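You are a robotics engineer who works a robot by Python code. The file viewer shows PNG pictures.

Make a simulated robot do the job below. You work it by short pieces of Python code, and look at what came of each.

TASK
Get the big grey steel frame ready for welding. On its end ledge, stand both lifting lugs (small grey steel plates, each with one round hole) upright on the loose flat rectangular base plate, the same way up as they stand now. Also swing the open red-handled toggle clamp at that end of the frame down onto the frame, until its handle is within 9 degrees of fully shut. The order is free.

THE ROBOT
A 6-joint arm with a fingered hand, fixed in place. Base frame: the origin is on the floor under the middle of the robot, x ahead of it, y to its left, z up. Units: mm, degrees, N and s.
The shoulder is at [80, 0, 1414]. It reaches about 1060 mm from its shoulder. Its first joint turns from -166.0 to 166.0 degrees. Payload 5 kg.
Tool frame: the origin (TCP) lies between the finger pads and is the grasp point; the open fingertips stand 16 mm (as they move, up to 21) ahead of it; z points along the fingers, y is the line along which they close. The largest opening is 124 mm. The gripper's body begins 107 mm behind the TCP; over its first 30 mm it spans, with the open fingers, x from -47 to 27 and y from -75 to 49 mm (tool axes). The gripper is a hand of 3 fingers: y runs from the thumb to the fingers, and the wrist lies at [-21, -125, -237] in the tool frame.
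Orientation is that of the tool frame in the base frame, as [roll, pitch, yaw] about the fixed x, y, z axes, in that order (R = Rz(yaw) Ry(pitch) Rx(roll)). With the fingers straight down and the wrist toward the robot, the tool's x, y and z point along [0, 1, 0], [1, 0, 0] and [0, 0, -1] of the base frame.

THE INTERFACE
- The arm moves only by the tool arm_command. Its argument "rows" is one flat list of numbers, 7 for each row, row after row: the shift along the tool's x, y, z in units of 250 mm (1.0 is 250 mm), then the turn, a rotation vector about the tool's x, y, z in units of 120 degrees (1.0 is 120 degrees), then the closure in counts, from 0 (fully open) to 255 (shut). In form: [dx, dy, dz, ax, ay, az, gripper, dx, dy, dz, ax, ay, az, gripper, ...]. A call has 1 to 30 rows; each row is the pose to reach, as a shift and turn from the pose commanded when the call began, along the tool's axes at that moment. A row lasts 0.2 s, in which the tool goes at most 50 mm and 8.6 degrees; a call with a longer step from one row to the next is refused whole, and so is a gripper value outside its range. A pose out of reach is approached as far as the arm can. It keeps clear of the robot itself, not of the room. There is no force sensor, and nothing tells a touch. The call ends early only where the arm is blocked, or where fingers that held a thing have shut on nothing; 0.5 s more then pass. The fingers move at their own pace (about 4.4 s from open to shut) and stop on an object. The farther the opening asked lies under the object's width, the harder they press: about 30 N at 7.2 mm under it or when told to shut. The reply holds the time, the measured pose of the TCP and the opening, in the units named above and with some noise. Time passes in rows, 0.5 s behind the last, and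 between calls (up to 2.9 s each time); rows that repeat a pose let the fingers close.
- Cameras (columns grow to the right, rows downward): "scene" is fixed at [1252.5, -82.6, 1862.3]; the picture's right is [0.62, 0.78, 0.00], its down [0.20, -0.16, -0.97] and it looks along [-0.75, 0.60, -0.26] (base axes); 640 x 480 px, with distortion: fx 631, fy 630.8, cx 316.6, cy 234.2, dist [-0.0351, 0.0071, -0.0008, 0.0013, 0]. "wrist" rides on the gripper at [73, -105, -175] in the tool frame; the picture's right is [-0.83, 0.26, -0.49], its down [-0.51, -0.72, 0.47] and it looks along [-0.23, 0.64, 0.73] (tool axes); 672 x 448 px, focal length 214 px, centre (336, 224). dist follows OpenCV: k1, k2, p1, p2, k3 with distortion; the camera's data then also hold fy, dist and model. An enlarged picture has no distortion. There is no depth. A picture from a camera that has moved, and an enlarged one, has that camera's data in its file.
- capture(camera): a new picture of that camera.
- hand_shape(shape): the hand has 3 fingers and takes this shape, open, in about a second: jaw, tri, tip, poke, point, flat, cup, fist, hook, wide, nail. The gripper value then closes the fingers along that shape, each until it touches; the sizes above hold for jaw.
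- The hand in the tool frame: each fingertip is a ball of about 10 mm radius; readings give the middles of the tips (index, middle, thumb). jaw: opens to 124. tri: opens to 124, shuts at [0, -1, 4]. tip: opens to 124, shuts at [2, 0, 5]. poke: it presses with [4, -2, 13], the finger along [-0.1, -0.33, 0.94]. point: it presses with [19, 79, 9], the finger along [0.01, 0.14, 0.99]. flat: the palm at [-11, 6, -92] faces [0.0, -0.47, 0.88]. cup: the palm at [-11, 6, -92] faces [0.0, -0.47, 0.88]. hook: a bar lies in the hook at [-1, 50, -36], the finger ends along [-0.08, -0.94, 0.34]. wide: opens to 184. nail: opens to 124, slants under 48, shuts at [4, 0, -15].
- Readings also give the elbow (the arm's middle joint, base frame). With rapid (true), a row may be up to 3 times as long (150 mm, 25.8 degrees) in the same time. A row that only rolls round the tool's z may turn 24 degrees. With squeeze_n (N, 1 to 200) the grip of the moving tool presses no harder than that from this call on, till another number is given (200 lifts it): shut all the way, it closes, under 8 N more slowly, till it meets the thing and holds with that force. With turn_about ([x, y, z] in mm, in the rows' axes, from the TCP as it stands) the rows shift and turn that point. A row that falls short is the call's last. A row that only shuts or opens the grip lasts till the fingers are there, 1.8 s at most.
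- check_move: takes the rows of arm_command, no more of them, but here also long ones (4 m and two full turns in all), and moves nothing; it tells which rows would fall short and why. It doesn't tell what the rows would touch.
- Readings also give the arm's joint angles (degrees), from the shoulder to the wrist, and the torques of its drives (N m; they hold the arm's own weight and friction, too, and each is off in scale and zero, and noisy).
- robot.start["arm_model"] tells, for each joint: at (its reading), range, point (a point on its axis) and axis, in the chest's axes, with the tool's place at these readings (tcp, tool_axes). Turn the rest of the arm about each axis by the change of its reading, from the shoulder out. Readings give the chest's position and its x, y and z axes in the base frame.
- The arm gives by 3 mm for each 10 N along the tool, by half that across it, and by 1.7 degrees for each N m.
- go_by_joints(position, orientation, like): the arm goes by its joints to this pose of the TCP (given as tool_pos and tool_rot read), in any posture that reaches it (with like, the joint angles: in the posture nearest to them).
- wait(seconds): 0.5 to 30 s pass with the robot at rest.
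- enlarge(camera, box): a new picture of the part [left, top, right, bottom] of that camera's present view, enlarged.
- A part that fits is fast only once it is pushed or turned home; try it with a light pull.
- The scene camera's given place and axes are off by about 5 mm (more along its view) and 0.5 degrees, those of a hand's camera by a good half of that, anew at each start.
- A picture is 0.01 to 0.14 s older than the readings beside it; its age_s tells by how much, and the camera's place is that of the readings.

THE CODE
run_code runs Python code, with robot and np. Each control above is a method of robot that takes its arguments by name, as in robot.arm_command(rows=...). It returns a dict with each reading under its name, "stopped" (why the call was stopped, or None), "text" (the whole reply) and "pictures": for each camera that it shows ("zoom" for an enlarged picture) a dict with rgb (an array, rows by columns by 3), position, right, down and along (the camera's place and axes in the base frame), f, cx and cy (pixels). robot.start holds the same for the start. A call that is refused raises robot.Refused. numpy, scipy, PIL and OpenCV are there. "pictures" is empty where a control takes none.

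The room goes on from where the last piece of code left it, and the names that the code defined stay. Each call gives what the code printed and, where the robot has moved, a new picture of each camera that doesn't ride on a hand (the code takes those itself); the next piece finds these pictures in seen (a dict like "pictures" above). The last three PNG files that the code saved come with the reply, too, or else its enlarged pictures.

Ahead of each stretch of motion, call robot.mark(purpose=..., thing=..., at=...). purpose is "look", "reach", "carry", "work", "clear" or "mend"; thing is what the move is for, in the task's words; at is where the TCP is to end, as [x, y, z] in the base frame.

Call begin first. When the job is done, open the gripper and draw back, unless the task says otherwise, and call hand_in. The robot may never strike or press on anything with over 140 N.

Request:
begin()

```text
The code runs in /workdir/runs/start0.
time: 0.0
tool_pos: [782.9, -13.6, 1289.0]
tool_rot: [-180.0, 0.0, 90.1]
finger_gap: 123.9
shape: jaw
fingertips: [[8.7, 70.4, 4.2], [-15.9, 72.1, 4.8], [0.6, -72.1, 1.6]]
joint angles: [3.5, 56.9, 0.0, 94.7, 2.3, -114.6, -1.8]
joint torques: [-0.46, 23.87, -0.42, 8.55, 0.32, 1.0, 0.02]
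elbow: [448.8, -21.0, 1216.9]
chest position: [0.3, 0.4, 1413.8]
chest axes: [[1.0, 0.0, 0.0], [0.0, 1.0, 0.0], [0.0, 0.0, 1.0]]
at 0 s; pictures: scene
```

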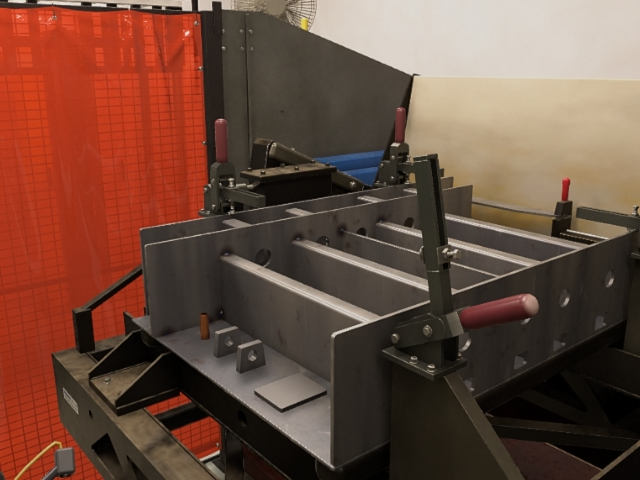

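```python
import numpy as np, cv2, json
from PIL import Image
print({k:(v if k!='pictures' else None) for k,v in robot.start.items()})
s=robot.start['pictures']['scene']
print({k:v for k,v in s.items() if k!='rgb'})
w=robot.capture(camera='wrist')['pictures']['wrist']
print({k:v for k,v in w.items() if k!='rgb'})
Image.fromarray(w['rgb']).resize((1344,896),Image.LANCZOS).save('w0.png')
z1=robot.enlarge(camera='scene',box=[180,290,340,420])['pictures']['zoom']
print({k:v for k,v in z1.items() if k!='rgb'}, z1['rgb'].shape)
Image.fromarray(z1['rgb']).save('z1.png')
z2=robot.enlarge(camera='scene',box=[330,140,570,400])['pictures']['zoom']
Image.fromarray(z2['rgb']).save('z2.png')
```

```text
{'stopped': None, 'text': 'time: 0.0\ntool_pos: [782.9, -13.6, 1289.0]\ntool_rot: [-180.0, 0.0, 90.1]\nfinger_gap: 123.9\nshape: jaw\nfingertips: [[8.7, 70.4, 4.2], [-15.9, 72.1, 4.8], [0.6, -72.1, 1.6]]\njoint angles: [3.5, 56.9, 0.0, 94.7, 2.3, -114.6, -1.8]\njoint torques: [-0.46, 23.87, -0.42, 8.55, 0.32, 1.0, 0.02]\nelbow: [448.8, -21.0, 1216.9]\nchest position: [0.3, 0.4, 1413.8]\nchest axes: [[1.0, 0.0, 0.0], [0.0, 1.0, 0.0], [0.0, 0.0, 1.0]]', 'time': 0.0, 'tool_pos': [782.9, -13.6, 1289.0], 'tool_rot': [-180.0, 0.0, 90.1], 'finger_gap': 123.9, 'shape': 'jaw', 'fingertips': [[8.7, 70.4, 4.2], [-15.9, 72.1, 4.8], [0.6, -72.1, 1.6]], 'joint angles': [3.5, 56.9, 0.0, 94.7, 2.3, -114.6, -1.8], 'joint torques': [-0.46, 23.87, -0.42, 8.55, 0.32, 1.0, 0.02], 'elbow': [448.8, -21.0, 1216.9], 'chest position': [0.3, 0.4, 1413.8], 'chest axes': [[1.0, 0.0, 0.0], [0.0, 1.0, 0.0], [0.0, 0.0, 1.0]], 'pictures': None, 'arm_model': {'at': [3.47, 56.9, 0.0, 94.7, 2.3, -114.62, -1.81], 'range': [[-164.0, 164.0], [-66.0, 124.0], [0.0, 0.0], [2.0, 147.0], [-164.0, 164.0], [-115.0, 55.0], [-172.0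, 172.0]], 'point': [[79.9, 0.0, 106.9], [79.9, 0.0, 0.2], [184.0, -6.3, -67.8], [448.5, -22.4, -193.3], [539.2, -27.9, -108.5], [658.1, -35.1, 111.6], [700.2, -35.1, 55.7]], 'axis': [[0.0, 0.0, -1.0], [-0.0605, -0.9982, 0.0], [0.0, 0.0, 0.0], [-0.0605, -0.9982, 0.0], [0.4748, -0.0288, 0.8796], [-0.0253, -0.9995, -0.0191], [0.602, 0.0, -0.7985]], 'slides': [False, False, False, False, False, False, False], 'tcp': [782.9, -13.7, -125.8], 'tool_axes': [[0.0, 1.0, 0.0001], [1.0, 0.0, 0.0003], [0.0003, 0.0001, -1.0]]}}
{'position': array([1252.5,  -82.6, 1862.3]), 'right': array([0.6241, 0.7813, 0.    ]), 'down': array([ 0.2036, -0.1626, -0.9655]), 'along': array([-0.7543,  0.6026, -0.2606]), 'f': 631.0, 'cx': 316.6, 'cy': 234.2, 'fy': 630.8, 'dist': array([-0.0351,  0.0071, -0.0008,  0.0013,  0.    ]), 'model': 'radial', 'age_s': 0.099}
{'position': array([ 677.6,   60.7, 1461.6]), 'right': array([ 0.2592, -0.8304,  0.4932]), 'down': array([-0.7211, -0.5061, -0.473 ]), 'along': array([ 0.6425, -0.233 , -0.73  ]), 'f': 214.1, 'cx': 336.0, 'cy': 224.0, 'age_s': 0.109}
{'position': array([1252.5,  -82.6, 1862.3]), 'right': array([0.6241, 0.7813, 0.    ]), 'down': array([ 0.2036, -0.1626, -0.9655]), 'along': array([-0.7543,  0.6026, -0.2606]), 'f': 2310.0, 'cx': 528.8, 'cy': -204.5, 'age_s': 0.099} (480, 640, 3)
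at 0 s; pictures: w0.png, z1.png, z2.png
```

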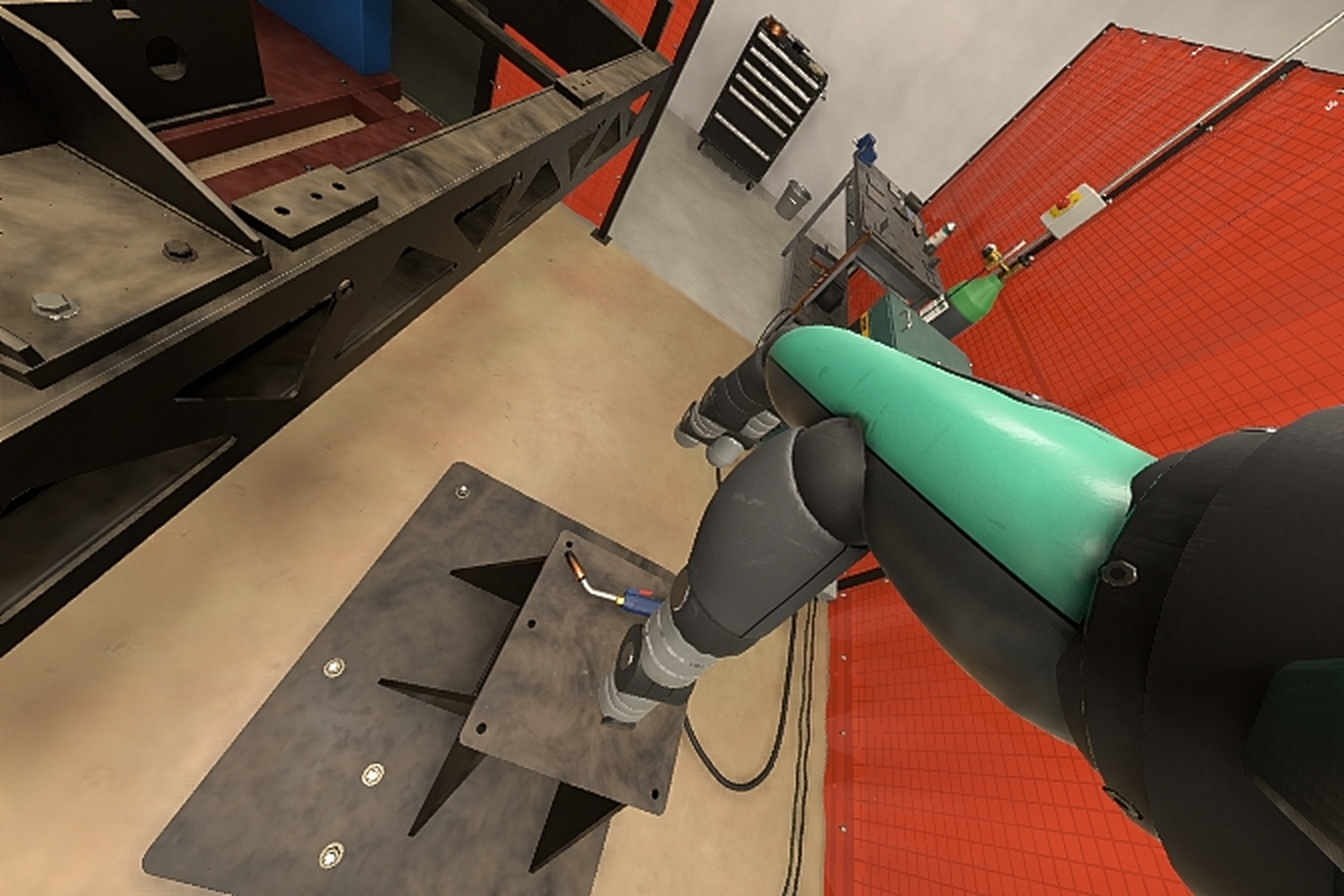

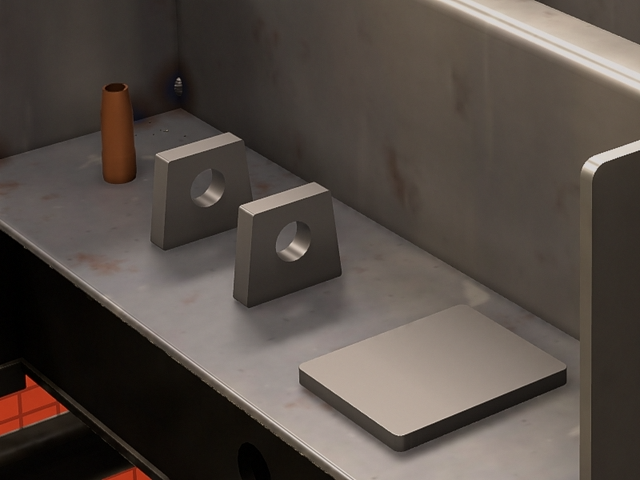

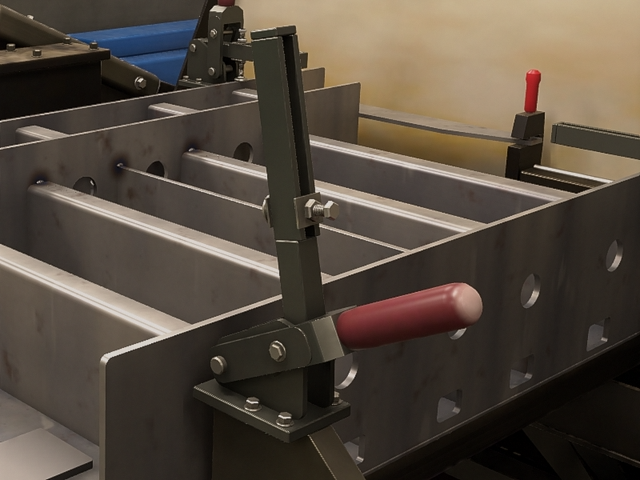

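```python
def zoom(cam,box,name=None):
    z=robot.enlarge(camera=cam,box=box)['pictures']['zoom']
    if name: Image.fromarray(z['rgb']).save(name)
    return z
za=zoom('scene',[50,300,210,420],'za.png')
zb=zoom('wrist',[0,0,300,200],'zb.png')
zc=zoom('scene',[180,100,340,220],'zc.png')
for z in (za,zb,zc): print({k:v for k,v in z.items() if k!='rgb'}, z['rgb'].shape)
```

```text
{'position': array([1252.5,  -82.6, 1862.3]), 'right': array([0.6241, 0.7813, 0.    ]), 'down': array([ 0.2036, -0.1626, -0.9655]), 'along': array([-0.7543,  0.6026, -0.2606]), 'f': 2480.9, 'cx': 1060.1, 'cy': -259.2, 'age_s': 0.099} (480, 640, 3)
{'position': array([ 677.6,   60.7, 1461.6]), 'right': array([ 0.2592, -0.8304,  0.4932]), 'down': array([-0.7211, -0.5061, -0.473 ]), 'along': array([ 0.6425, -0.233 , -0.73  ]), 'f': 479.5, 'cx': 752.6, 'cy': 501.8, 'age_s': 0.109} (448, 672, 3)
{'position': array([1252.5,  -82.6, 1862.3]), 'right': array([0.6241, 0.7813, 0.    ]), 'down': array([ 0.2036, -0.1626, -0.9655]), 'along': array([-0.7543,  0.6026, -0.2606]), 'f': 2514.7, 'cx': 546.6, 'cy': 536.5, 'age_s': 0.099} (480, 640, 3)
at 0 s; pictures: za.png, zb.png, zc.png
```

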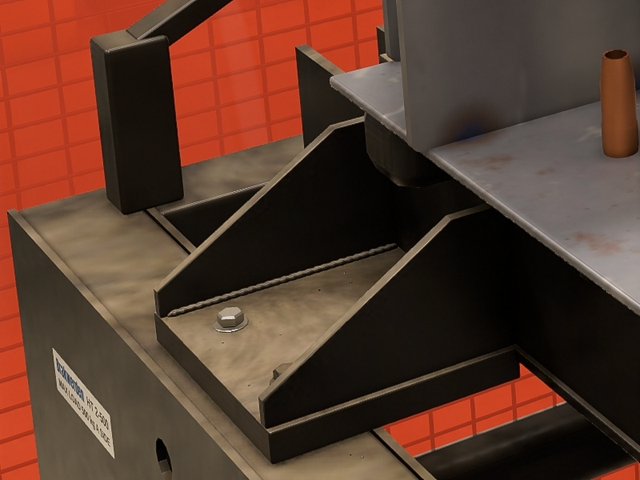

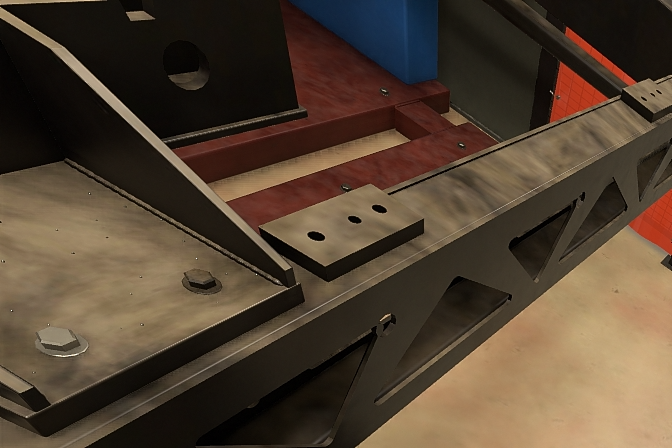

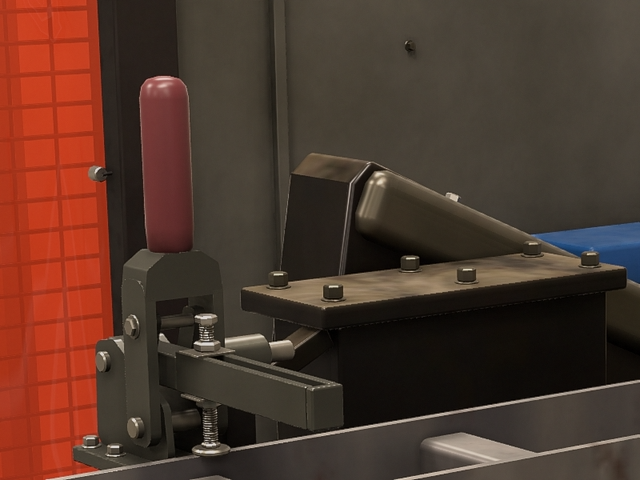

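```python
def ray(p,u,v):
    if 'dist' in p:
        K=np.array([[p['f'],0,p['cx']],[0,p['fy'],p['cy']],[0,0,1]])
        x,y=cv2.undistortPoints(np.array([[[u,v]]],float),K,np.array(p['dist']))[0,0]
    else:
        x=(u-p['cx'])/p['f']; y=(v-p['cy'])/p['f']
    d=np.array(p['along'])+x*np.array(p['right'])+y*np.array(p['down'])
    return np.array(p['position'],float), d/np.linalg.norm(d)
def hit(p,u,v,val,ax=2):
    o,d=ray(p,u,v); return o+d*(val-o[ax])/d[ax]
def proj(p,X):
    X=np.array(X,float)-p['position']
    z=X@p['along']; x=X@p['right']/z; y=X@p['down']/z
    if 'dist' in p:
        k1,k2,p1,p2,k3=p['dist']; r2=x*x+y*y; c=1+k1*r2+k2*r2*r2
        x,y=x*c+2*p1*x*y+p2*(r2+2*x*x), y*c+p1*(r2+2*y*y)+2*p2*x*y
    return np.stack([p['cx']+p['f']*x,p['cy']+p.get('fy',p['f'])*y],-1)
def tri(obs):
    A=np.zeros((3,3));b=np.zeros(3)
    for p,u,v in obs:
        o,d=ray(p,u,v);M=np.eye(3)-np.outer(d,d);A+=M;b+=M@o
    X=np.linalg.solve(A,b)
    res=[float(np.linalg.norm(np.cross(X-ray(p,u,v)[0],ray(p,u,v)[1]))) for p,u,v in obs]
    return X,res
np.set_printoptions(precision=1,suppress=True)
for Z in (1150,1200,1250,1300):
    print(Z,'scene bolt',hit(za,230,322,Z),'corners',hit(za,270,432,Z),hit(za,156,317,Z),'wrist bolt',hit(zb,62,347,Z),hit(zb,202,286,Z),hit(zb,302,285,Z),hit(zb,30,424,Z))
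Z=1300
print('ledge edge',hit(za,335,80,Z),hit(za,636,305,Z),hit(z1,0,225,Z),hit(z1,335,478,Z),hit(s,333,468,Z))
print('wall foot',hit(z1,180,109,Z),hit(z1,578,340,Z))
print('side foot',hit(za,425,152,Z),hit(z1,180,109,Z))
```

```text
1150 scene bolt [ -87.   360.9 1150. ] corners [  46.9  332.3 1150. ] [-120.3  328.9 1150. ] wrist bolt [ 799.1  333.3 1150. ] [ 870.1  333.4 1150. ] [ 908.2  307.6 1150. ] [ 759.9  306.3 1150. ]
1200 scene bolt [   7.   329.8 1200. ] corners [ 131.6  303.2 1200. ] [ -24.  300. 1200.] wrist bolt [ 779.6  289.5 1200. ] [ 839.2  289.7 1200. ] [ 871.2  268.  1200. ] [ 746.7  266.9 1200. ]
1250 scene bolt [ 101.   298.6 1250. ] corners [ 216.2  274.  1250. ] [  72.4  271.1 1250. ] wrist bolt [ 760.1  245.8 1250. ] [ 808.3  245.9 1250. ] [ 834.2  228.4 1250. ] [ 733.5  227.5 1250. ]
1300 scene bolt [ 195.1  267.5 1300. ] corners [ 300.8  244.9 1300. ] [ 168.8  242.3 1300. ] wrist bolt [ 740.6  202.1 1300. ] [ 777.4  202.1 1300. ] [ 797.2  188.7 1300. ] [ 720.3  188.  1300. ]
ledge edge [ -49.2  421.6 1300. ] [ 298.5  423.4 1300. ] [ 154.6  420.2 1300. ] [ 483.5  421.1 1300. ] [ 652.4  427.  1300. ]
wall foot [  73.9  581.5 1300. ] [ 454.3  586.5 1300. ]
side foot [  75.7  419.6 1300. ] [  73.9  581.5 1300. ]
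at 0 s; pictures: none, as the robot has not moved
```

```python
from scipy.spatial.transform import Rotation as Rot, Slerp
from scipy.optimize import least_squares
am=robot.start['arm_model']; CH=np.array([0,0,1414.])
q0=np.array(am['at']); P=np.array(am['point']); AX=np.array(am['axis']); RNG=np.array(am['range'])
R0=np.array(am['tool_axes']).T
J=[0,1,3,4,5,6]
def fk(q,full=False):
    R=np.eye(3);t=np.zeros(3);pts=[]
    for i in range(7):
        pts.append(R@P[i]+t+CH)
        if i==2: continue
        Ri=Rot.from_rotvec(AX[i]/np.linalg.norm(AX[i])*np.radians(q[i]-q0[i])).as_matrix()
        t=t+R@(P[i]-Ri@P[i]);R=R@Ri
    p=R@np.array(am['tcp'])+t+CH
    return (p,R@R0,np.array(pts)) if full else (p,R@R0)
def ik(p,R,qi):
    def f(x):
        q=np.zeros(7);q[J]=x;pp,RR=fk(q)
        return np.r_[pp-p,300*Rot.from_matrix(RR@R.T).as_rotvec()]
    x0=np.clip(np.array(qi,float)[J],RNG[J,0]+.01,RNG[J,1]-.01)
    r=least_squares(f,x0,bounds=(RNG[J,0],RNG[J,1]))
    q=np.zeros(7);q[J]=r.x
    return q,np.linalg.norm(r.fun)
print(fk(q0,True))
for Z in (950,1000,1050,1100,1150):
    print(Z,'front',hit(za,8,212,Z),hit(za,240,478,Z),'|',hit(zb,100,440,Z),hit(zb,640,118,Z),' back',hit(za,382,430,Z),hit(za,425,475,Z),'|',hit(zb,390,191,Z),hit(zb,620,96,Z))
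zd=zoom('scene',[440,340,640,480],'zd.png')
im=zd['rgb'].astype(float); Image.fromarray((255*(im/255)**0.5).astype(np.uint8)).save('zd.png')
im=s['rgb'].astype(float); Image.fromarray((255*(im/255)**0.55).astype(np.uint8)).resize((1280,960),Image.LANCZOS).save('s0.png')
ze=zoom('scene',[375,285,485,385]); im=ze['rgb'].astype(float); Image.fromarray((255*(im/255)**0.6).astype(np.uint8)).save('ze.png')
```

```text
(array([ 782.9,  -13.7, 1288.2]), array([[ 0.,  1.,  0.],
       [ 1.,  0.,  0.],
       [ 0.,  0., -1.]]), array([[  79.9,    0. , 1520.9],
       [  79.9,    0. , 1414.2],
       [ 184. ,   -6.3, 1346.2],
       [ 448.5,  -22.4, 1220.7],
       [ 539.2,  -27.9, 1305.5],
       [ 658.1,  -35.1, 1525.6],
       [ 700.2,  -35.1, 1469.7]]))
950 front [-761.8  411.3  950. ] [-247.4  410.6  950. ] | [823.7 428.1 950. ] [1946.5  462.7  950. ]  back [-245.5  510.6  950. ] [-173.3  509.3  950. ] | [1264.7  525.2  950. ] [1974.   527.1  950. ]
1000 front [-651.4  384.3 1000. ] [-165.2  383.6 1000. ] | [ 809.4  392.2 1000. ] [1822.5  423.4 1000. ]  back [-163.4  478.1 1000. ] [ -95.1  476.9 1000. ] | [1207.3  479.8 1000. ] [1847.3  481.6 1000. ]
1050 front [-541.   357.2 1050. ] [ -82.9  356.6 1050. ] | [ 795.1  356.3 1050. ] [1698.5  384.1 1050. ]  back [ -81.3  445.6 1050. ] [ -17.   444.4 1050. ] | [1149.9  434.4 1050. ] [1720.6  436.  1050. ]
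1100 front [-430.6  330.1 1100. ] [  -0.7  329.5 1100. ] | [ 780.8  320.4 1100. ] [1574.5  344.8 1100. ]  back [   0.8  413.1 1100. ] [  61.2  412.  1100. ] | [1092.6  389.  1100. ] [1593.9  390.4 1100. ]
1150 front [-320.2  303.1 1150. ] [  81.5  302.5 1150. ] | [ 766.6  284.4 1150. ] [1450.4  305.5 1150. ]  back [  82.9  380.6 1150. ] [ 139.3  379.6 1150. ] | [1035.2  343.6 1150. ] [1467.2  344.8 1150. ]
at 0 s; pictures: zd.png, s0.png, ze.png
```

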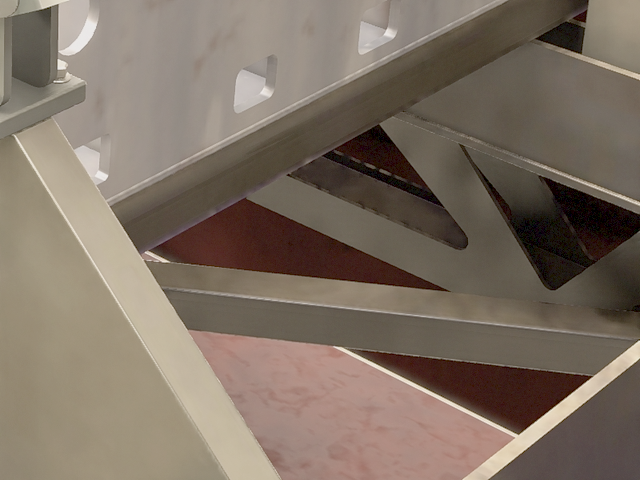

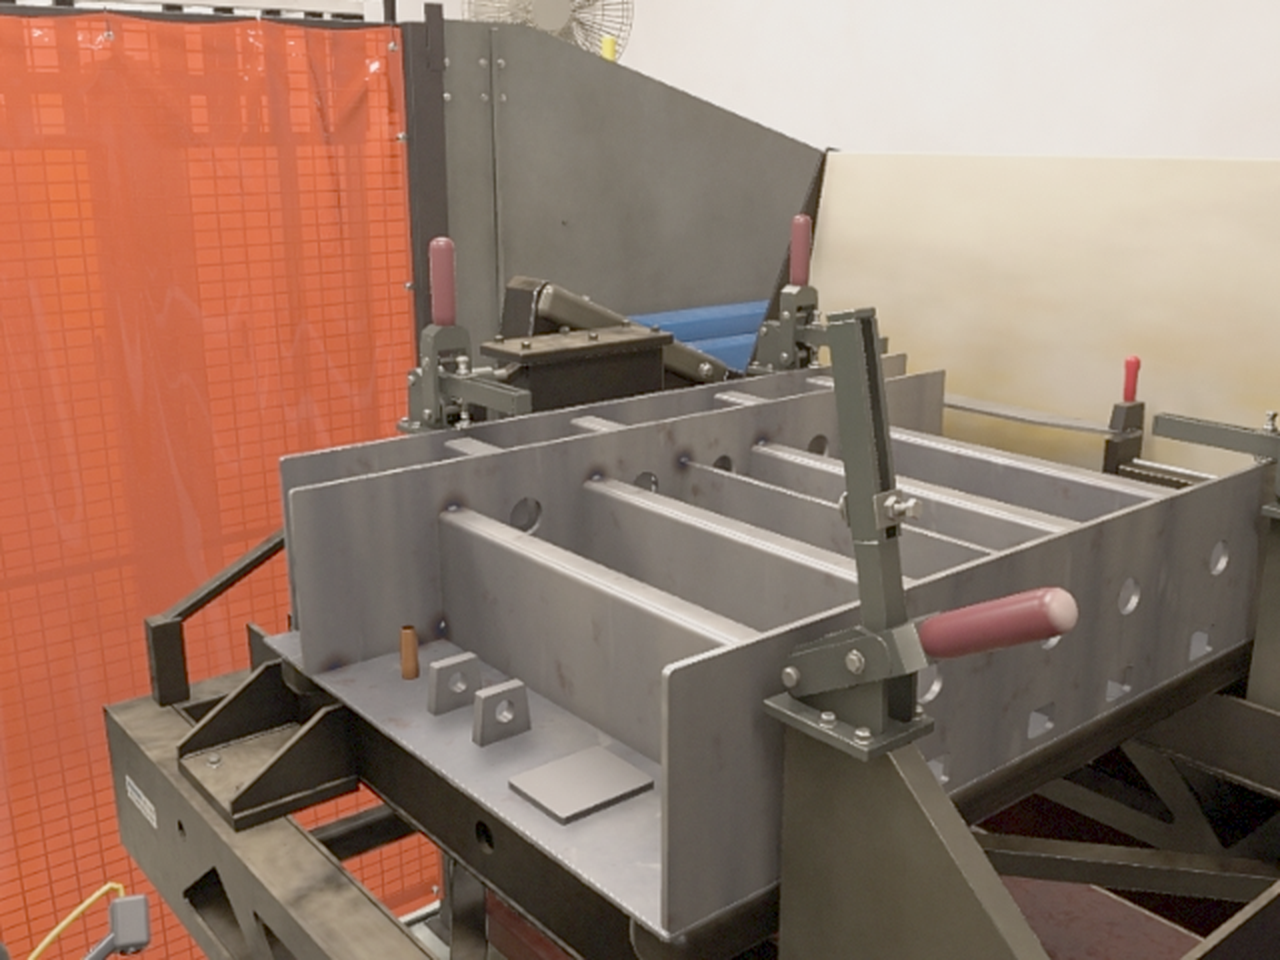

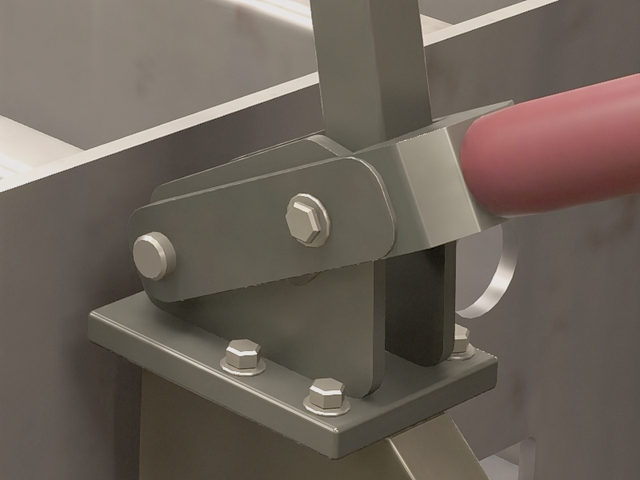

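```python
for Zb in (1020,1050,1080):
    b=hit(za,518,347,Zb); print(Zb,'bracket back',b,'ledge edge if 15 overhang',hit(za,520,220,b[1]-15,1))
for Z in (1130,1170,1210):
    print('--- Z',Z)
    c=hit(s,333,468,Z); print('frame corner',c,'top',hit(s,333,334,c[1],1))
    print('left corner',hit(z1,180,109,Z)); wy=hit(z1,180,109,Z)[1]; print('crosswall top',hit(s,222,259,wy,1))
    print('nozzle',hit(z1,119,177,Z))
    for nm,pts,top in (('lug1',[(150,240),(163,249)],[(166,162),(244,139)]),('lug2',[(233,296),(248,307),(342,273)],[(251,215),(331,190)])):
        B=[hit(z1,*p,Z) for p in pts]; print(nm,B,[hit(z1,*t,B[1][0],0) for t in top])
    print('plate',[hit(z1,*p,Z) for p in [(299,383),(402,452),(567,381)]])
    # clamp: base plate inner edge ~ 10 mm outside the wall
    cb=hit(ze,88,313,c[0]+15,0); print('clamp base',cb,hit(ze,336,431,cb[2]),hit(ze,497,359,cb[2]))
    yc=(cb[1]+hit(ze,497,359,cb[2])[1])/2
    print('handle end',hit(z2,466,303,yc,1),'handle root',hit(z2,345,330,yc,1),'pivot',hit(ze,150,258,yc-30,1),'bar top',hit(z2,275,32,yc,1))
```

```text
1020 bracket back [-174.1  582.6 1020. ] ledge edge if 15 overhang [-126.8  567.6 1137.5]
1050 bracket back [-123.2  559.  1050. ] ledge edge if 15 overhang [ -76.6  544.  1163.9]
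1080 bracket back [ -72.4  535.3 1080. ] ledge edge if 15 overhang [ -26.3  520.3 1190.3]
--- Z 1130
frame corner [ 470.9  581.  1130. ] top [ 468.1  581.  1402.7]
left corner [-282.5  782.3 1130. ]
crosswall top [-264.6  782.3 1322.9]
nozzle [-196.9  679.5 1130. ]
lug1 [array([ -88.6,  644.5, 1130. ]), array([ -70.3,  644.5, 1130. ])] [array([ -70.3,  649.9, 1194.8]), array([ -70.3,  713.6, 1194.8])]
lug2 [array([  20.9,  645.9, 1130. ]), array([  40.6,  645.4, 1130. ]), array([  38.8,  722.3, 1130. ])] [array([  40.6,  650.2, 1195.6]), array([  40.6,  713.8, 1195.2])]
plate [array([ 146.3,  617. , 1130. ]), array([ 252.3,  620.3, 1130. ]), array([ 249.1,  749.7, 1130. ])]
clamp base [ 485.9  685.  1346.6] [ 611.1  686.8 1346.6] [ 610.8  778.  1346.6]
handle end [ 754.1  731.5 1508.7] handle root [ 633.8  731.5 1445.2] pivot [ 502.3  701.5 1371. ] bar top [ 532.6  731.5 1709.1]
--- Z 1170
frame corner [ 513.6  544.8 1170. ] top [ 511.   544.8 1427.8]
left corner [-198.6  735.1 1170. ]
crosswall top [-181.7  735.1 1352.4]
nozzle [-117.7  637.9 1170. ]
lug1 [array([ -15.3,  604.7, 1170. ]), array([   1.9,  604.8, 1170. ])] [array([   1.9,  609.9, 1231.2]), array([   1.9,  670.1, 1231.2])]
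lug2 [array([  88.2,  606.1, 1170. ]), array([ 106.8,  605.7, 1170. ]), array([ 105.1,  678.3, 1170. ])] [array([ 106.8,  610.2, 1232. ]), array([ 106.8,  670.3, 1231.6])]
plate [array([ 206.7,  578.7, 1170. ]), array([ 307. ,  581.9, 1170. ]), array([ 303.9,  704.2, 1170. ])]
clamp base [ 528.6  642.3 1375.3] [ 646.8  644.  1375.3] [ 646.6  730.  1375.3]
handle end [ 781.9  686.2 1528.4] handle root [ 668.3  686.2 1468.4] pivot [ 545.7  656.2 1399.4] bar top [ 572.7  686.2 1717.6]
--- Z 1210
frame corner [ 556.3  508.5 1210. ] top [ 553.8  508.5 1452.9]
left corner [-114.8  687.8 1210. ]
crosswall top [ -98.9  687.8 1381.9]
nozzle [ -38.6  596.2 1210. ]
lug1 [array([  57.9,  565. , 1210. ]), array([  74.2,  565.1, 1210. ])] [array([  74.2,  569.9, 1267.7]), array([  74.2,  626.6, 1267.7])]
lug2 [array([ 155.5,  566.3, 1210. ]), array([ 173. ,  565.9, 1210. ]), array([ 171.4,  634.4, 1210. ])] [array([ 173. ,  570.1, 1268.4]), array([ 173. ,  626.8, 1268.1])]
plate [array([ 267.1,  540.5, 1210. ]), array([ 361.6,  543.5, 1210. ]), array([ 358.7,  658.8, 1210. ])]
clamp base [ 571.3  599.5 1404. ] [ 682.5  601.1 1404. ] [ 682.3  682.1 1404. ]
handle end [ 809.6  640.8 1548.1] handle root [ 702.7  640.8 1491.6] pivot [ 589.1  610.8 1427.8] bar top [ 612.8  640.8 1726.2]
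at 0 s; pictures: none, as the robot has not moved
```

```python
def Rgrip(t,sgn=1,yaw=0,lean=0):
    z=np.array([0,np.cos(np.radians(t)),-np.sin(np.radians(t))]);y=np.array([sgn,0,0.]);x=np.cross(y,z)
    return Rot.from_euler('z',yaw,degrees=True).as_matrix()@np.c_[x,y,z]@Rot.from_euler('x',lean,degrees=True).as_matrix()
for sgn in (1,-1):
  for t in (30,40,45,50,60,70,80,90):
    for p in ([-7,628,1215],[97,628,1215],[280,628,1225],[97,610,1310]):
        q,e=ik(np.array(p,float),Rgrip(t,sgn),[-80,50,0,100,40*sgn,-100,-60*sgn])
        pts=fk(q,True)[2]
        print(sgn,t,p,q,round(e,1),'elbow',pts[3],'wrist',pts[5])
```

```text
wrist [-131.8  432.4 1351.3]
1 40 [97, 628, 1215] [-104.    26.1    0.   122.1  -48.3 -101.6   90.5] 0.0 elbow [  27.2  211.9 1059. ] wrist [ -27.8  432.4 1351.3]
1 40 [280, 628, 1225] [-80.1  26.7   0.  123.6 -29.4 -95.5  79.7] 0.0 elbow [ 118.   218.7 1061.3] wrist [ 155.2  432.4 1361.3]
1 40 [97, 610, 1310] [-104.6   37.     0.   125.8  -52.1 -111.1   79. ] 0.0 elbow [   9.2  272.2 1106.5] wrist [ -27.8  414.4 1446.3]
1 45 [-7, 628, 1215] [-115.4   32.2    0.   113.9  -56.3 -109.2   93.2] 0.0 elbow [ -29.5  230.1 1084.2] wrist [-131.8  445.  1367.8]
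1 45 [97, 628, 1215] [-103.6   29.1    0.   120.3  -48.4 -106.2   86.4] 0.0 elbow [  24.3  230.  1071. ] wrist [ -27.8  445.  1367.8]
1 45 [280, 628, 1225] [ -80.4   29.8    0.   121.6  -30.5 -100.5   76.1] 0.0 elbow [ 120.   237.  1073.6] wrist [ 155.2  445.  1377.8]
1 45 [97, 610, 1310] [-104.2   39.8    0.   123.4  -52.9 -115.    75.1] 1.0 elbow [   7.3  287.2 1120.8] wrist [ -28.   427.  1461.8]
1 50 [-7, 628, 1215] [-114.8   35.     0.   111.7  -56.  -113.2   89.4] 0.0 elbow [ -33.4  245.7 1097. ] wrist [-131.8  459.  1383.2]
1 50 [97, 628, 1215] [-103.2   32.1    0.   118.1  -48.7 -110.5   82.5] 0.0 elbow [  21.9  247.3 1083.6] wrist [ -27.8  459.  1383.2]
1 50 [280, 628, 1225] [ -80.7   32.7    0.   119.3  -31.9 -104.9   72.6] 0.0 elbow [ 121.7  254.3 1086.5] wrist [ 155.3  459.  1393.2]
1 50 [97, 610, 1310] [-104.2   40.6    0.   121.   -54.  -115.    72.9] 18.1 elbow [   6.3  290.8 1124.7] wrist [ -31.4  439.9 1461.4]
1 60 [-7, 628, 1215] [-113.5   37.6    0.   107.1  -55.5 -115.    84.2] 27.5 elbow [ -33.8  261.  1109.7] wrist [-131.5  485.4 1387.4]
1 60 [97, 628, 1215] [-102.5   36.1    0.   112.9  -49.7 -115.    76.4] 14.5 elbow [  19.8  270.1 1102.4] wrist [ -28.7  488.4 1397.4]
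1 60 [280, 628, 1225] [ -81.3   38.4    0.   113.6  -35.3 -112.5   65.9] 0.0 elbow [ 123.7  285.5 1113.5] wrist [ 155.3  490.8 1419.9]
1 60 [97, 610, 1310] [-104.2   42.3    0.   115.9  -56.5 -115.    67.9] 51.0 elbow [   4.3  299.4 1134.1] wrist [ -38.1  467.6 1461.1]
1 70 [-7, 628, 1215] [-112.4   39.8    0.   101.7  -55.4 -115.    79.5] 61.8 elbow [ -33.2  273.9 1120.9] wrist [-132.4  514.3 1384.4]
1 70 [97, 628, 1215] [-102.1   38.3    0.   107.   -51.2 -115.    71.6] 46.9 elbow [  19.5  282.1 1113.2] wrist [ -31.2  518.4 1393.6]
1 70 [280, 628, 1225] [ -82.1   42.1    0.   106.9  -39.4 -115.    60.3] 16.2 elbow [ 122.3  304.5 1132.6] wrist [ 153.2  526.1 1427.6]
1 70 [97, 610, 1310] [-104.    44.5    0.   110.1  -59.3 -115.    62.3] 81.9 elbow [   2.5  309.7 1146. ] wrist [ -44.5  497.7 1461.4]
1 80 [-7, 628, 1215] [-111.4   42.8    0.    94.8  -55.7 -115.    74.7] 94.2 elbow [ -33.4  289.6 1136.5] wrist [-134.6  548.2 1381.4]
1 80 [97, 628, 1215] [-101.7   41.1    0.   100.1  -53.1 -115.    66.5] 77.1 elbow [  18.7  296.6 1127.6] wrist [ -34.1  552.5 1389.9]
1 80 [280, 628, 1225] [ -82.9   45.1    0.    99.2  -43.8 -115.    55.2] 40.4 elbow [ 119.6  319.6 1149.5] wrist [ 150.   564.6 1425.4]
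1 80 [97, 610, 1310] [-103.8   47.1    0.   103.5  -62.4 -115.    56.2] 110.3 elbow [   1.   321.4 1160.7] wrist [ -50.2  530.3 1462. ]
1 90 [-7, 628, 1215] [-110.3   47.     0.    85.3  -56.  -115.    70.2] 124.0 elbow [ -34.5  310.2 1160.3] wrist [-138.   590.6 1378.8]
1 90 [97, 628, 1215] [-101.2   44.7    0.    91.6  -55.2 -115.    61.3] 104.6 elbow [  17.9  314.1 1147.2] wrist [ -36.9  591.6 1386.1]
1 90 [280, 628, 1225] [ -83.6   48.9    0.    90.   -48.3 -115.    50.2] 61.2 elbow [ 117.6  336.7 1171.3] wrist [ 147.8  606.9 1422.5]
1 90 [97, 610, 1310] [-103.4   50.     0.    96.3  -65.8 -115.    49.7] 135.8 elbow [   0.2  334.1 1177.9] wrist [ -54.8  564.7 1462.2]
-1 30 [-7, 628, 1215] [-85.   25.3   0.  124.1  41.3 -91.1 -92.4] 0.0 elbow [  98.5  212.2 1055.8] wrist [ 117.8  433.1 1352.3]
-1 30 [97, 628, 1215] [-71.9  27.2   0.  120.4  52.2 -94.8 -98.4] 0.0 elbow [ 149.9  213.5 1063. ] wrist [ 221.8  433.1 1352.3]
-1 30 [280, 628, 1225] [ -53.1   36.2    0.   104.4   65.9 -100.8 -110. ] 0.0 elbow [ 246.3  221.8 1102.9] wrist [ 404.8  433.1 1362.2]
-1 30 [97, 610, 1310] [ -71.1   37.8    0.   123.9   54.7 -103.6  -87.1] 0.0 elbow [ 172.2  270.  1110.3] wrist [ 221.8  415.1 1447.3]
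-1 40 [-7, 628, 1215] [ -85.3   31.3    0.   119.9   41.4 -100.4  -84.9] 0.0 elbow [ 100.4  248.8 1080.3] wrist [ 117.8  459.9 1384. ]
-1 40 [97, 628, 1215] [ -72.9   33.     0.   116.3   51.  -103.5  -90.7] 0.0 elbow [ 156.4  247.8 1087.7] wrist [ 221.8  459.9 1384. ]
-1 40 [280, 628, 1225] [ -54.8   41.4    0.   100.4   62.6 -108.  -103. ] 0.0 elbow [ 255.5  248.5 1129.2] wrist [ 404.8  459.9 1394. ]
-1 40 [97, 610, 1310] [ -72.2   43.5    0.   118.8   54.8 -111.6  -80. ] 0.0 elbow [ 176.1  299.3 1140.4] wrist [ 221.8  441.9 1479. ]
-1 45 [-7, 628, 1215] [ -85.4   34.3    0.   117.3   41.8 -104.5  -81.6] 0.0 elbow [ 101.1  265.5 1093.4] wrist [ 117.8  475.3 1398. ]
-1 45 [97, 628, 1215] [ -73.4   35.8    0.   113.7   50.7 -107.4  -87.4] 0.0 elbow [ 158.6  263.6 1100.9] wrist [ 221.8  475.3 1398. ]
-1 45 [280, 628, 1225] [ -55.6   44.     0.    97.8   61.2 -111.4 -100. ] 0.0 elbow [ 258.8  261.6 1143.3] wrist [ 404.8  475.3 1408. ]
-1 45 [97, 610, 1310] [ -72.7   46.1    0.   115.8   55.1 -115.   -77. ] 0.7 elbow [ 176.8  311.8 1155. ] wrist [ 221.9  457.2 1492.5]
-1 50 [-7, 628, 1215] [ -85.6   37.1    0.   114.2   42.3 -108.2  -78.5] 0.0 elbow [ 101.6  280.8 1106.8] wrist [ 117.8  491.8 1410.6]
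-1 50 [97, 628, 1215] [ -73.9   38.6    0.   110.7   50.5 -111.1  -84.3] 0.0 elbow [ 160.3  278.4 1114.4] wrist [ 221.8  491.8 1410.6]
-1 50 [280, 628, 1225] [ -56.6   46.6    0.    94.8   59.8 -114.7  -97.3] 0.0 elbow [ 261.1  274.2 1157.8] wrist [ 404.8  491.8 1420.6]
-1 50 [97, 610, 1310] [ -72.8   47.     0.   112.8   55.9 -115.   -75. ] 16.9 elbow [ 177.9  315.6 1160.1] wrist [ 226.5  472.6 1491.8]
-1 60 [-7, 628, 1215] [ -85.9   42.3    0.   107.3   43.8 -114.6  -72.8] 0.0 elbow [ 102.   307.9 1134. ] wrist [ 117.7  527.8 1431.3]
-1 60 [97, 628, 1215] [ -74.7   42.7    0.   104.    50.7 -115.   -79.3] 12.7 elbow [ 161.7  299.4 1135.9] wrist [ 223.6  526.4 1421.7]
-1 60 [280, 628, 1225] [ -58.1   49.4    0.    88.4   57.5 -115.   -93.7] 31.9 elbow [ 260.3  289.3 1174.3] wrist [ 406.4  524.  1420.5]
-1 60 [97, 610, 1310] [ -73.    49.1    0.   106.3   57.5 -115.   -70.9] 48.2 elbow [ 179.5  324.5 1172.1] wrist [ 234.9  505.5 1490.2]
-1 70 [-7, 628, 1215] [ -85.7   45.2    0.    99.4   46.  -115.   -68.7] 25.3 elbow [ 104.   321.6 1150. ] wrist [ 122.2  566.1 1427.4]
-1 70 [97, 628, 1215] [ -75.3   45.5    0.    96.4   51.3 -115.   -75.5] 42.6 elbow [ 162.3  312.9 1151.3] wrist [ 227.9  563.  1416.4]
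-1 70 [280, 628, 1225] [ -59.6   53.6    0.    79.    54.9 -115.   -91. ] 62.8 elbow [ 260.6  308.4 1199.7] wrist [ 411.2  565.6 1419.3]
-1 70 [97, 610, 1310] [ -73.3   51.5    0.    99.    59.1 -115.   -66.6] 77.5 elbow [ 180.2  334.9 1187.1] wrist [ 242.   541.5 1488. ]
-1 80 [-7, 628, 1215] [ -85.7   48.7    0.    90.    48.2 -115.   -64.9] 49.8 elbow [ 105.4  337.1 1170.2] wrist [ 125.9  608.7 1420.9]
-1 80 [97, 628, 1215] [ -75.9   49.3    0.    86.7   51.9 -115.   -72. ] 69.9 elbow [ 162.8  330.1 1173.4] wrist [ 231.9  606.  1410.4]
-1 80 [280, 628, 1225] [ -62.3   92.3    0.     2.    38.3 -111.  -113.6] 70.8 elbow [ 272.   365.8 1470.1] wrist [ 444.   693.4 1457.8]
-1 80 [97, 610, 1310] [ -73.9   54.6    0.    90.3   60.5 -115.   -62.4] 104.5 elbow [ 180.   347.2 1206.2] wrist [ 247.4  581.4 1484.9]
-1 90 [-7, 628, 1215] [ -85.9   53.7    0.    77.6   49.8 -115.   -62. ] 70.6 elbow [ 105.6  357.  1200.4] wrist [ 127.2  658.9 1413.5]
-1 90 [97, 628, 1215] [ -77.    56.1    0.    70.8   51.  -115.   -70.5] 92.9 elbow [ 162.7  357.2 1215.8] wrist [ 234.4  667.1 1405.3]
-1 90 [280, 628, 1225] [ -63.7   92.2    0.     2.    35.2 -114.1 -107.9] 43.5 elbow [ 262.9  370.4 1469.7] wrist [ 426.8  702.2 1457.2]
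-1 90 [97, 610, 1310] [ -74.9   59.     0.    78.9   61.1 -115.   -59.1] 128.6 elbow [ 178.2  363.1 1234.4] wrist [ 250.2  629.7 1480.9]
at 0 s; pictures: none, as the robot has not moved
```

```python
from scipy.interpolate import CubicSpline, PchipInterpolator
from scipy.spatial.transform import RotationSpline
cmd={'p':np.array([782.9,-13.7,1288.4]),'R':Rot.from_matrix(R0).as_matrix(),'g':0.}
last={'r':robot.start}
def cnt(gap): return float(np.clip(255*(1-gap/124.),0,255))
def Rof(r): return Rot.from_euler('xyz',r['tool_rot'],degrees=True).as_matrix()
def plan(wps,step=38,astep=6.5,nmin=2,ease=True):
    # wps: list of (pos,R,grip); smooth path from the commanded pose
    ps=np.array([cmd['p']]+[w[0] for w in wps],float); Rs=Rot.from_matrix([cmd['R']]+[w[1] for w in wps]); gs=np.array([cmd['g']]+[w[2] for w in wps],float)
    d=np.maximum(np.linalg.norm(np.diff(ps,axis=0),axis=1)/step,np.degrees((Rs[1:]*Rs[:-1].inv()).magnitude())/astep)+1e-6
    t=np.r_[0,np.cumsum(d)]
    fp=PchipInterpolator(t,ps); rv=(Rs*Rs[0].inv()).as_rotvec(); fr=PchipInterpolator(t,rv)
    n=max(nmin,int(np.ceil(t[-1]+(2 if ease else 0))))
    v=np.ones(n)
    if ease:
        v=np.minimum(1,np.minimum(np.arange(1,n+1),np.arange(n,0,-1))/3)
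    u=np.cumsum(v)/v.sum()*t[-1]; u[-1]=t[-1]
    return [(fp(x),(Rot.from_rotvec(fr(x))*Rs[0]).as_matrix(),float(np.interp(x,t,gs))) for x in u]
def rows_of(path):
    out=[]
    for p,R,g in path:
        out+=list(cmd['R'].T@(np.array(p)-cmd['p'])/250)+list(np.degrees(Rot.from_matrix(cmd['R'].T@R).as_rotvec())/120)+[g]
    return [float(x) for x in out]
def chk(path,verbose=True):
    q=np.array(last['r']['joint angles'])
    for p,R,g in path:
        q,e=ik(np.array(p),R,q);pts=fk(q,True)[2]
        if verbose: print(np.array(p),q[J],round(e,1),'elb',pts[3],'wr',pts[5],round(g))
    if len(path)<=30: print(robot.check_move(rows=rows_of(path))['text'])
def go(path,**kw):
    r=robot.arm_command(rows=rows_of(path),**kw); last['r']=r
    cmd['p'],cmd['R'],cmd['g']=np.array(path[-1][0],float),path[-1][1],path[-1][2]
    print('stopped',r['stopped']);print(r['text'])
    print('err',np.array(r['tool_pos'])-cmd['p'],np.degrees(Rot.from_matrix(Rof(r)@cmd['R'].T).as_rotvec()))
    return r
p1=plan([([690,210,1310],Rgrip(67),cnt(90)),([500,370,1330],Rgrip(48),cnt(54))])
chk(p1)
```

```text
[ 780.3   -0.4 1289.6] [   2.7   56.7   95.3    3.  -115.    -0.1] 0.5 elb [ 448.2  -17.5 1219.6] wr [ 655.6  -27.3 1526.1] 4
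[ 774.1   25.7 1291.9] [   1.2   56.1   96.6    4.4 -115.     3.2] 5.1 elb [ 446.3   -7.9 1215.4] wr [ 650.6  -12.2 1524.1] 11
[ 762.8   63.6 1295.4] [  -1.    54.9   98.9    6.4 -115.     8.2] 11.0 elb [ 442.1    6.2 1207.8] wr [ 640.4    9.6 1520.4] 22
[ 749.1   99.9 1298.8] [  -3.2   53.5  101.5    8.4 -115.    13.2] 15.9 elb [ 436.6   19.7 1199.2] wr [ 627.5   30.3 1516.2] 33
[ 733.6  134.4 1302.1] [  -5.4   52.   104.5   10.3 -115.    18.1] 19.5 elb [ 429.9   32.9 1190. ] wr [ 612.3   50.  1511.7] 44
[ 716.4  167.1 1305.4] [  -7.6   50.5  107.5   11.9 -115.    22.9] 22.0 elb [ 422.2   45.6 1180.6] wr [ 595.3   68.8 1507.1] 54
[ 698.   197.7 1308.7] [  -9.9   48.9  110.7   13.2 -115.    27.5] 23.5 elb [ 413.8   58.  1171.4] wr [ 576.9   86.4 1502.6] 65
[ 678.2  226.4 1311.8] [ -12.2   47.4  113.8   14.2 -115.    31.9] 24.2 elb [ 404.6   70.1 1162.3] wr [ 557.1  103.1 1498. ] 76
[ 655.3  253.9 1315. ] [ -14.7   45.6  117.4   14.8 -115.    36.3] 25.2 elb [ 393.6   82.3 1152.3] wr [ 534.2  119.3 1492.7] 88
[ 629.2  280.1 1318.1] [ -17.5   43.7  121.3   15.  -115.    40.6] 26.4 elb [ 380.7   94.7 1141.6] wr [ 508.3  135.  1486.8] 99
[ 600.3  305.  1321.1] [ -20.6   41.7  125.3   14.7 -115.    44.7] 27.6 elb [ 365.9  107.4 1130.5] wr [ 479.6  150.1 1480.3] 110
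[ 568.9  328.4 1324.1] [ -24.1   39.6  129.5   13.7 -115.    48.6] 29.0 elb [ 349.2  120.3 1119.5] wr [ 448.4  164.6 1473.5] 121
[ 535.4  350.1 1327.1] [ -28.    37.5  133.7   12.  -115.    52.3] 30.3 elb [ 330.4  133.4 1108.8] wr [ 414.9  178.5 1466.4] 133
[ 512.   363.6 1329. ] [ -31.    36.   136.5   10.4 -115.    54.6] 31.2 elb [ 316.6  142.2 1101.9] wr [ 391.5  187.2 1461.6] 140
[ 500.  370. 1330.] [ -32.6   35.3  137.8    9.4 -115.    55.7] 31.6 elb [ 309.4  146.7 1098.5] wr [ 379.5  191.5 1459.3] 144
would fall short: row 2, 3, 4, 5, 6, 7, 8, 9, 10, 11, 12, 13, 14, 15 (row 2: joint 5 at its end (1 is at the shoulder); short by 10.0 mm and 1.0 degrees; no clear posture reaches the last pose from here; it does with the tool turned by [15.0, 0.0, 0.0] degrees about the base axes)
fingertips at the last pose, as now bent (base frame): [[571.0, 379.0, 1332.0], [572.0, 361.0, 1315.0], [428.0, 371.0, 1328.0]]
at 0 s; pictures: scene
```

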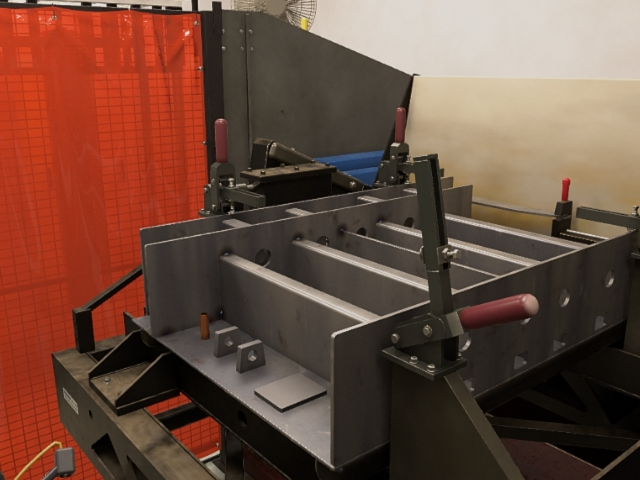

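```python
p1=plan([([730,190,1289],Rgrip(62),cnt(90)),([540,390,1295],Rgrip(38),cnt(54))])
chk(p1)
```

```text
[ 781.9   -0.4 1288.4] [   2.9   56.7   95.     3.6 -114.8    0.3] 0.0 elb [ 448.1  -18.9 1219.6] wr [ 657.1  -29.6 1525. ] 4
[ 778.9   25.9 1288.4] [   1.9   56.2   95.8    6.2 -114.9    4.5] 0.0 elb [ 446.5  -11.9 1216.1] wr [ 654.1  -18.7 1522.6] 12
[ 771.8   64.3 1288.5] [   0.2   55.    97.6    9.8 -114.8   10.7] 0.0 elb [ 442.7   -1.4 1208.8] wr [ 647.1   -2.1 1517.4] 25
[ 762.4  101.2 1288.6] [  -1.5   53.6   99.8   13.1 -114.4   16.6] 0.0 elb [ 437.1    9.3 1199.5] wr [ 637.6   14.6 1510.7] 37
[ 751.   136.6 1288.7] [  -3.3   51.9  102.3   15.9 -113.7   22.2] 0.0 elb [ 430.1   20.2 1189. ] wr [ 626.3   31.6 1502.8] 50
[ 738.3  170.1 1288.9] [  -5.2   50.   104.8   18.1 -112.6   27.3] 0.0 elb [ 421.9   31.3 1177.9] wr [ 613.6   48.8 1494.1] 62
[ 724.7  201.6 1289.1] [  -7.3   48.1  107.4   19.7 -111.4   32. ] 0.0 elb [ 412.7   42.3 1166.8] wr [ 599.9   66.2 1485.3] 74
[ 707.7  232.1 1289.5] [  -9.5   46.1  110.4   20.8 -110.2   36.5] 0.0 elb [ 401.8   53.6 1154.7] wr [ 582.9   83.8 1476.1] 84
[ 687.   261.6 1290. ] [ -11.9   43.8  113.8   21.5 -109.1   40.9] 0.0 elb [ 388.7   65.  1141.8] wr [ 562.3  101.5 1466.8] 94
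[ 663.   289.9 1290.8] [ -14.6   41.3  117.5   21.6 -108.    45.2] 0.0 elb [ 373.8   76.5 1128.5] wr [ 538.3  119.4 1457.4] 104
[ 636.   317.1 1291.7] [ -17.7   38.8  121.4   21.1 -107.    49.3] 0.0 elb [ 356.9   88.2 1115.4] wr [ 511.2  137.3 1448.3] 114
[ 606.2  342.9 1292.7] [ -21.1   36.2  125.5   19.9 -106.    53.2] 0.0 elb [ 338.4   99.8 1102.7] wr [ 481.5  155.1 1439.6] 124
[ 574.1  367.2 1293.8] [ -25.1   33.7  129.5   17.9 -105.3   56.9] 0.0 elb [ 318.3  111.4 1090.8] wr [ 449.4  172.7 1431.6] 134
[ 551.6  382.6 1294.6] [ -28.    32.1  132.1   16.1 -104.8   59.2] 0.0 elb [ 304.2  119.  1083.5] wr [ 426.8  184.1 1426.7] 141
[ 540.  390. 1295.] [ -29.5   31.3  133.3   15.1 -104.6   60.3] 0.0 elb [ 296.9  122.7 1080. ] wr [ 415.3  189.8 1424.4] 144
every row is in reach
fingertips at the last pose, as now bent (base frame): [[611.0, 399.0, 1299.0], [612.0, 384.0, 1279.0], [468.0, 392.0, 1293.0]]
at 0 s; pictures: scene
```

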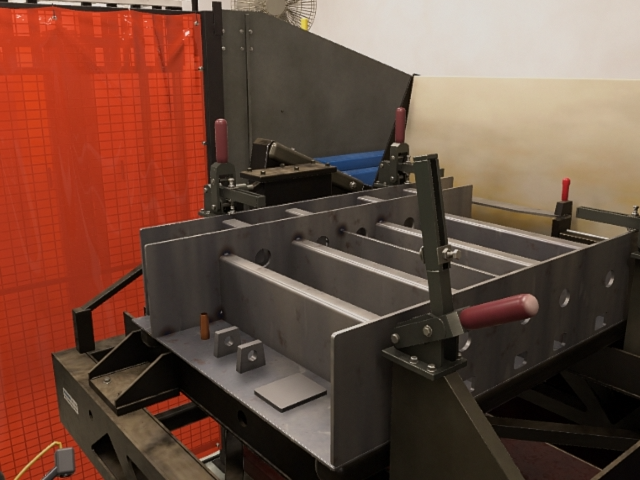

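```python
robot.mark(purpose='reach',thing='nearer lifting lug',at=[97,628,1212])
r=go(p1)
def gam(a,g=0.7): return (255*(a/255.)**g).astype(np.uint8)
def wpic(name,g=0.7):
    w=robot.capture(camera='wrist')['pictures']['wrist']
    Image.fromarray(gam(w['rgb'],g)).resize((1344,896),Image.LANCZOS).save(name); return w
w1=wpic('w1.png')
print({k:v for k,v in w1.items() if k!='rgb'})
```

```text
stopped None
time: 3.5
tool_pos: [538.4, 390.6, 1293.1]
tool_rot: [-179.7, -52.0, 89.9]
finger_gap: 51.4
shape: jaw
fingertips: [[7.7, 32.9, 4.0], [-14.9, 35.2, 4.5], [-0.5, -33.5, 2.7]]
joint angles: [-29.9, 31.2, 0.0, 133.5, 14.7, -104.8, 60.4]
joint torques: [-1.3, 16.09, -1.14, 7.17, 0.44, 1.46, -0.01]
elbow: [296.2, 123.4, 1080.9]
joints allow a turn about the tool's z of: [10.0, -150.0]
chest position: [0.3, 0.4, 1413.8]
chest axes: [[1.0, 0.0, -0.0001], [0.0, 1.0, 0.0001], [0.0001, -0.0001, 1.0]]
err [-1.6  0.6 -1.9] [0.  0.2 0.1]
{'position': array([ 432.8,  298. , 1459. ]), 'right': array([ 0.3, -0.9, -0.4]), 'down': array([-0.7,  0.1, -0.7]), 'along': array([ 0.6,  0.4, -0.6]), 'f': 214.1, 'cx': 336.0, 'cy': 224.0, 'age_s': 0.116}
at 4 s; pictures: scene, w1.png
```

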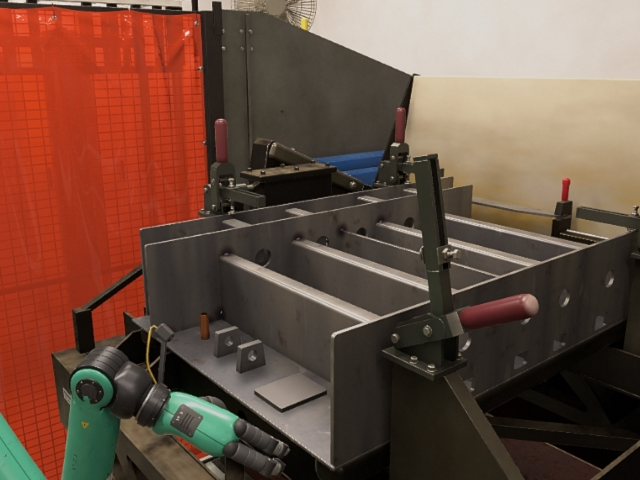

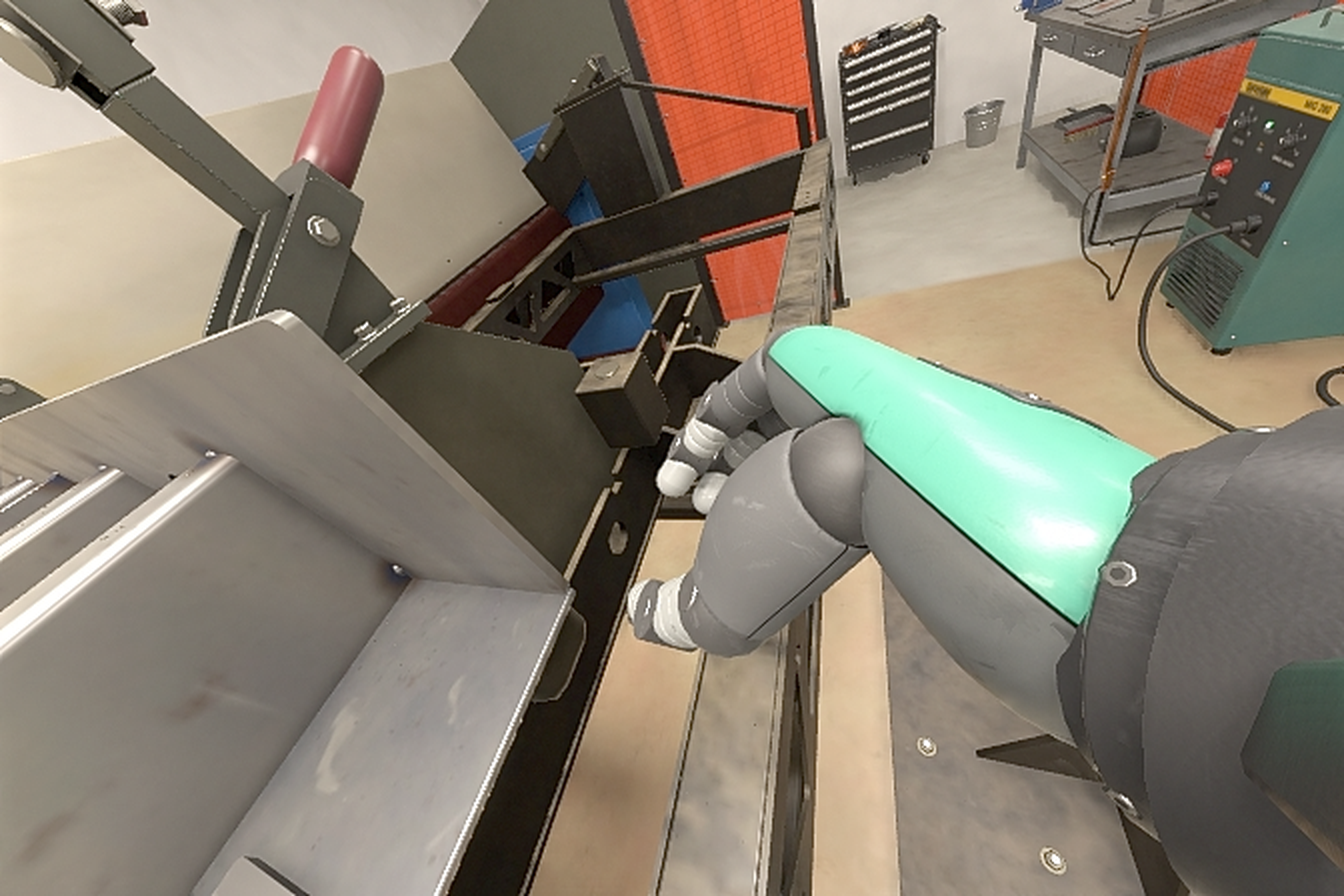

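```python
def zoom(cam,box,name=None,g=0.7):
    z=robot.enlarge(camera=cam,box=box)['pictures']['zoom']
    if name: Image.fromarray(gam(z['rgb'],g)).save(name)
    return z
w1a=zoom('wrist',[0,0,300,200],'a.png')
w1b=zoom('wrist',[70,268,340,448],'b.png')
s1a=zoom('scene',[190,380,350,480],'c.png')
r1=last['r']
```

```text
at 4 s; pictures: a.png, b.png, c.png
```

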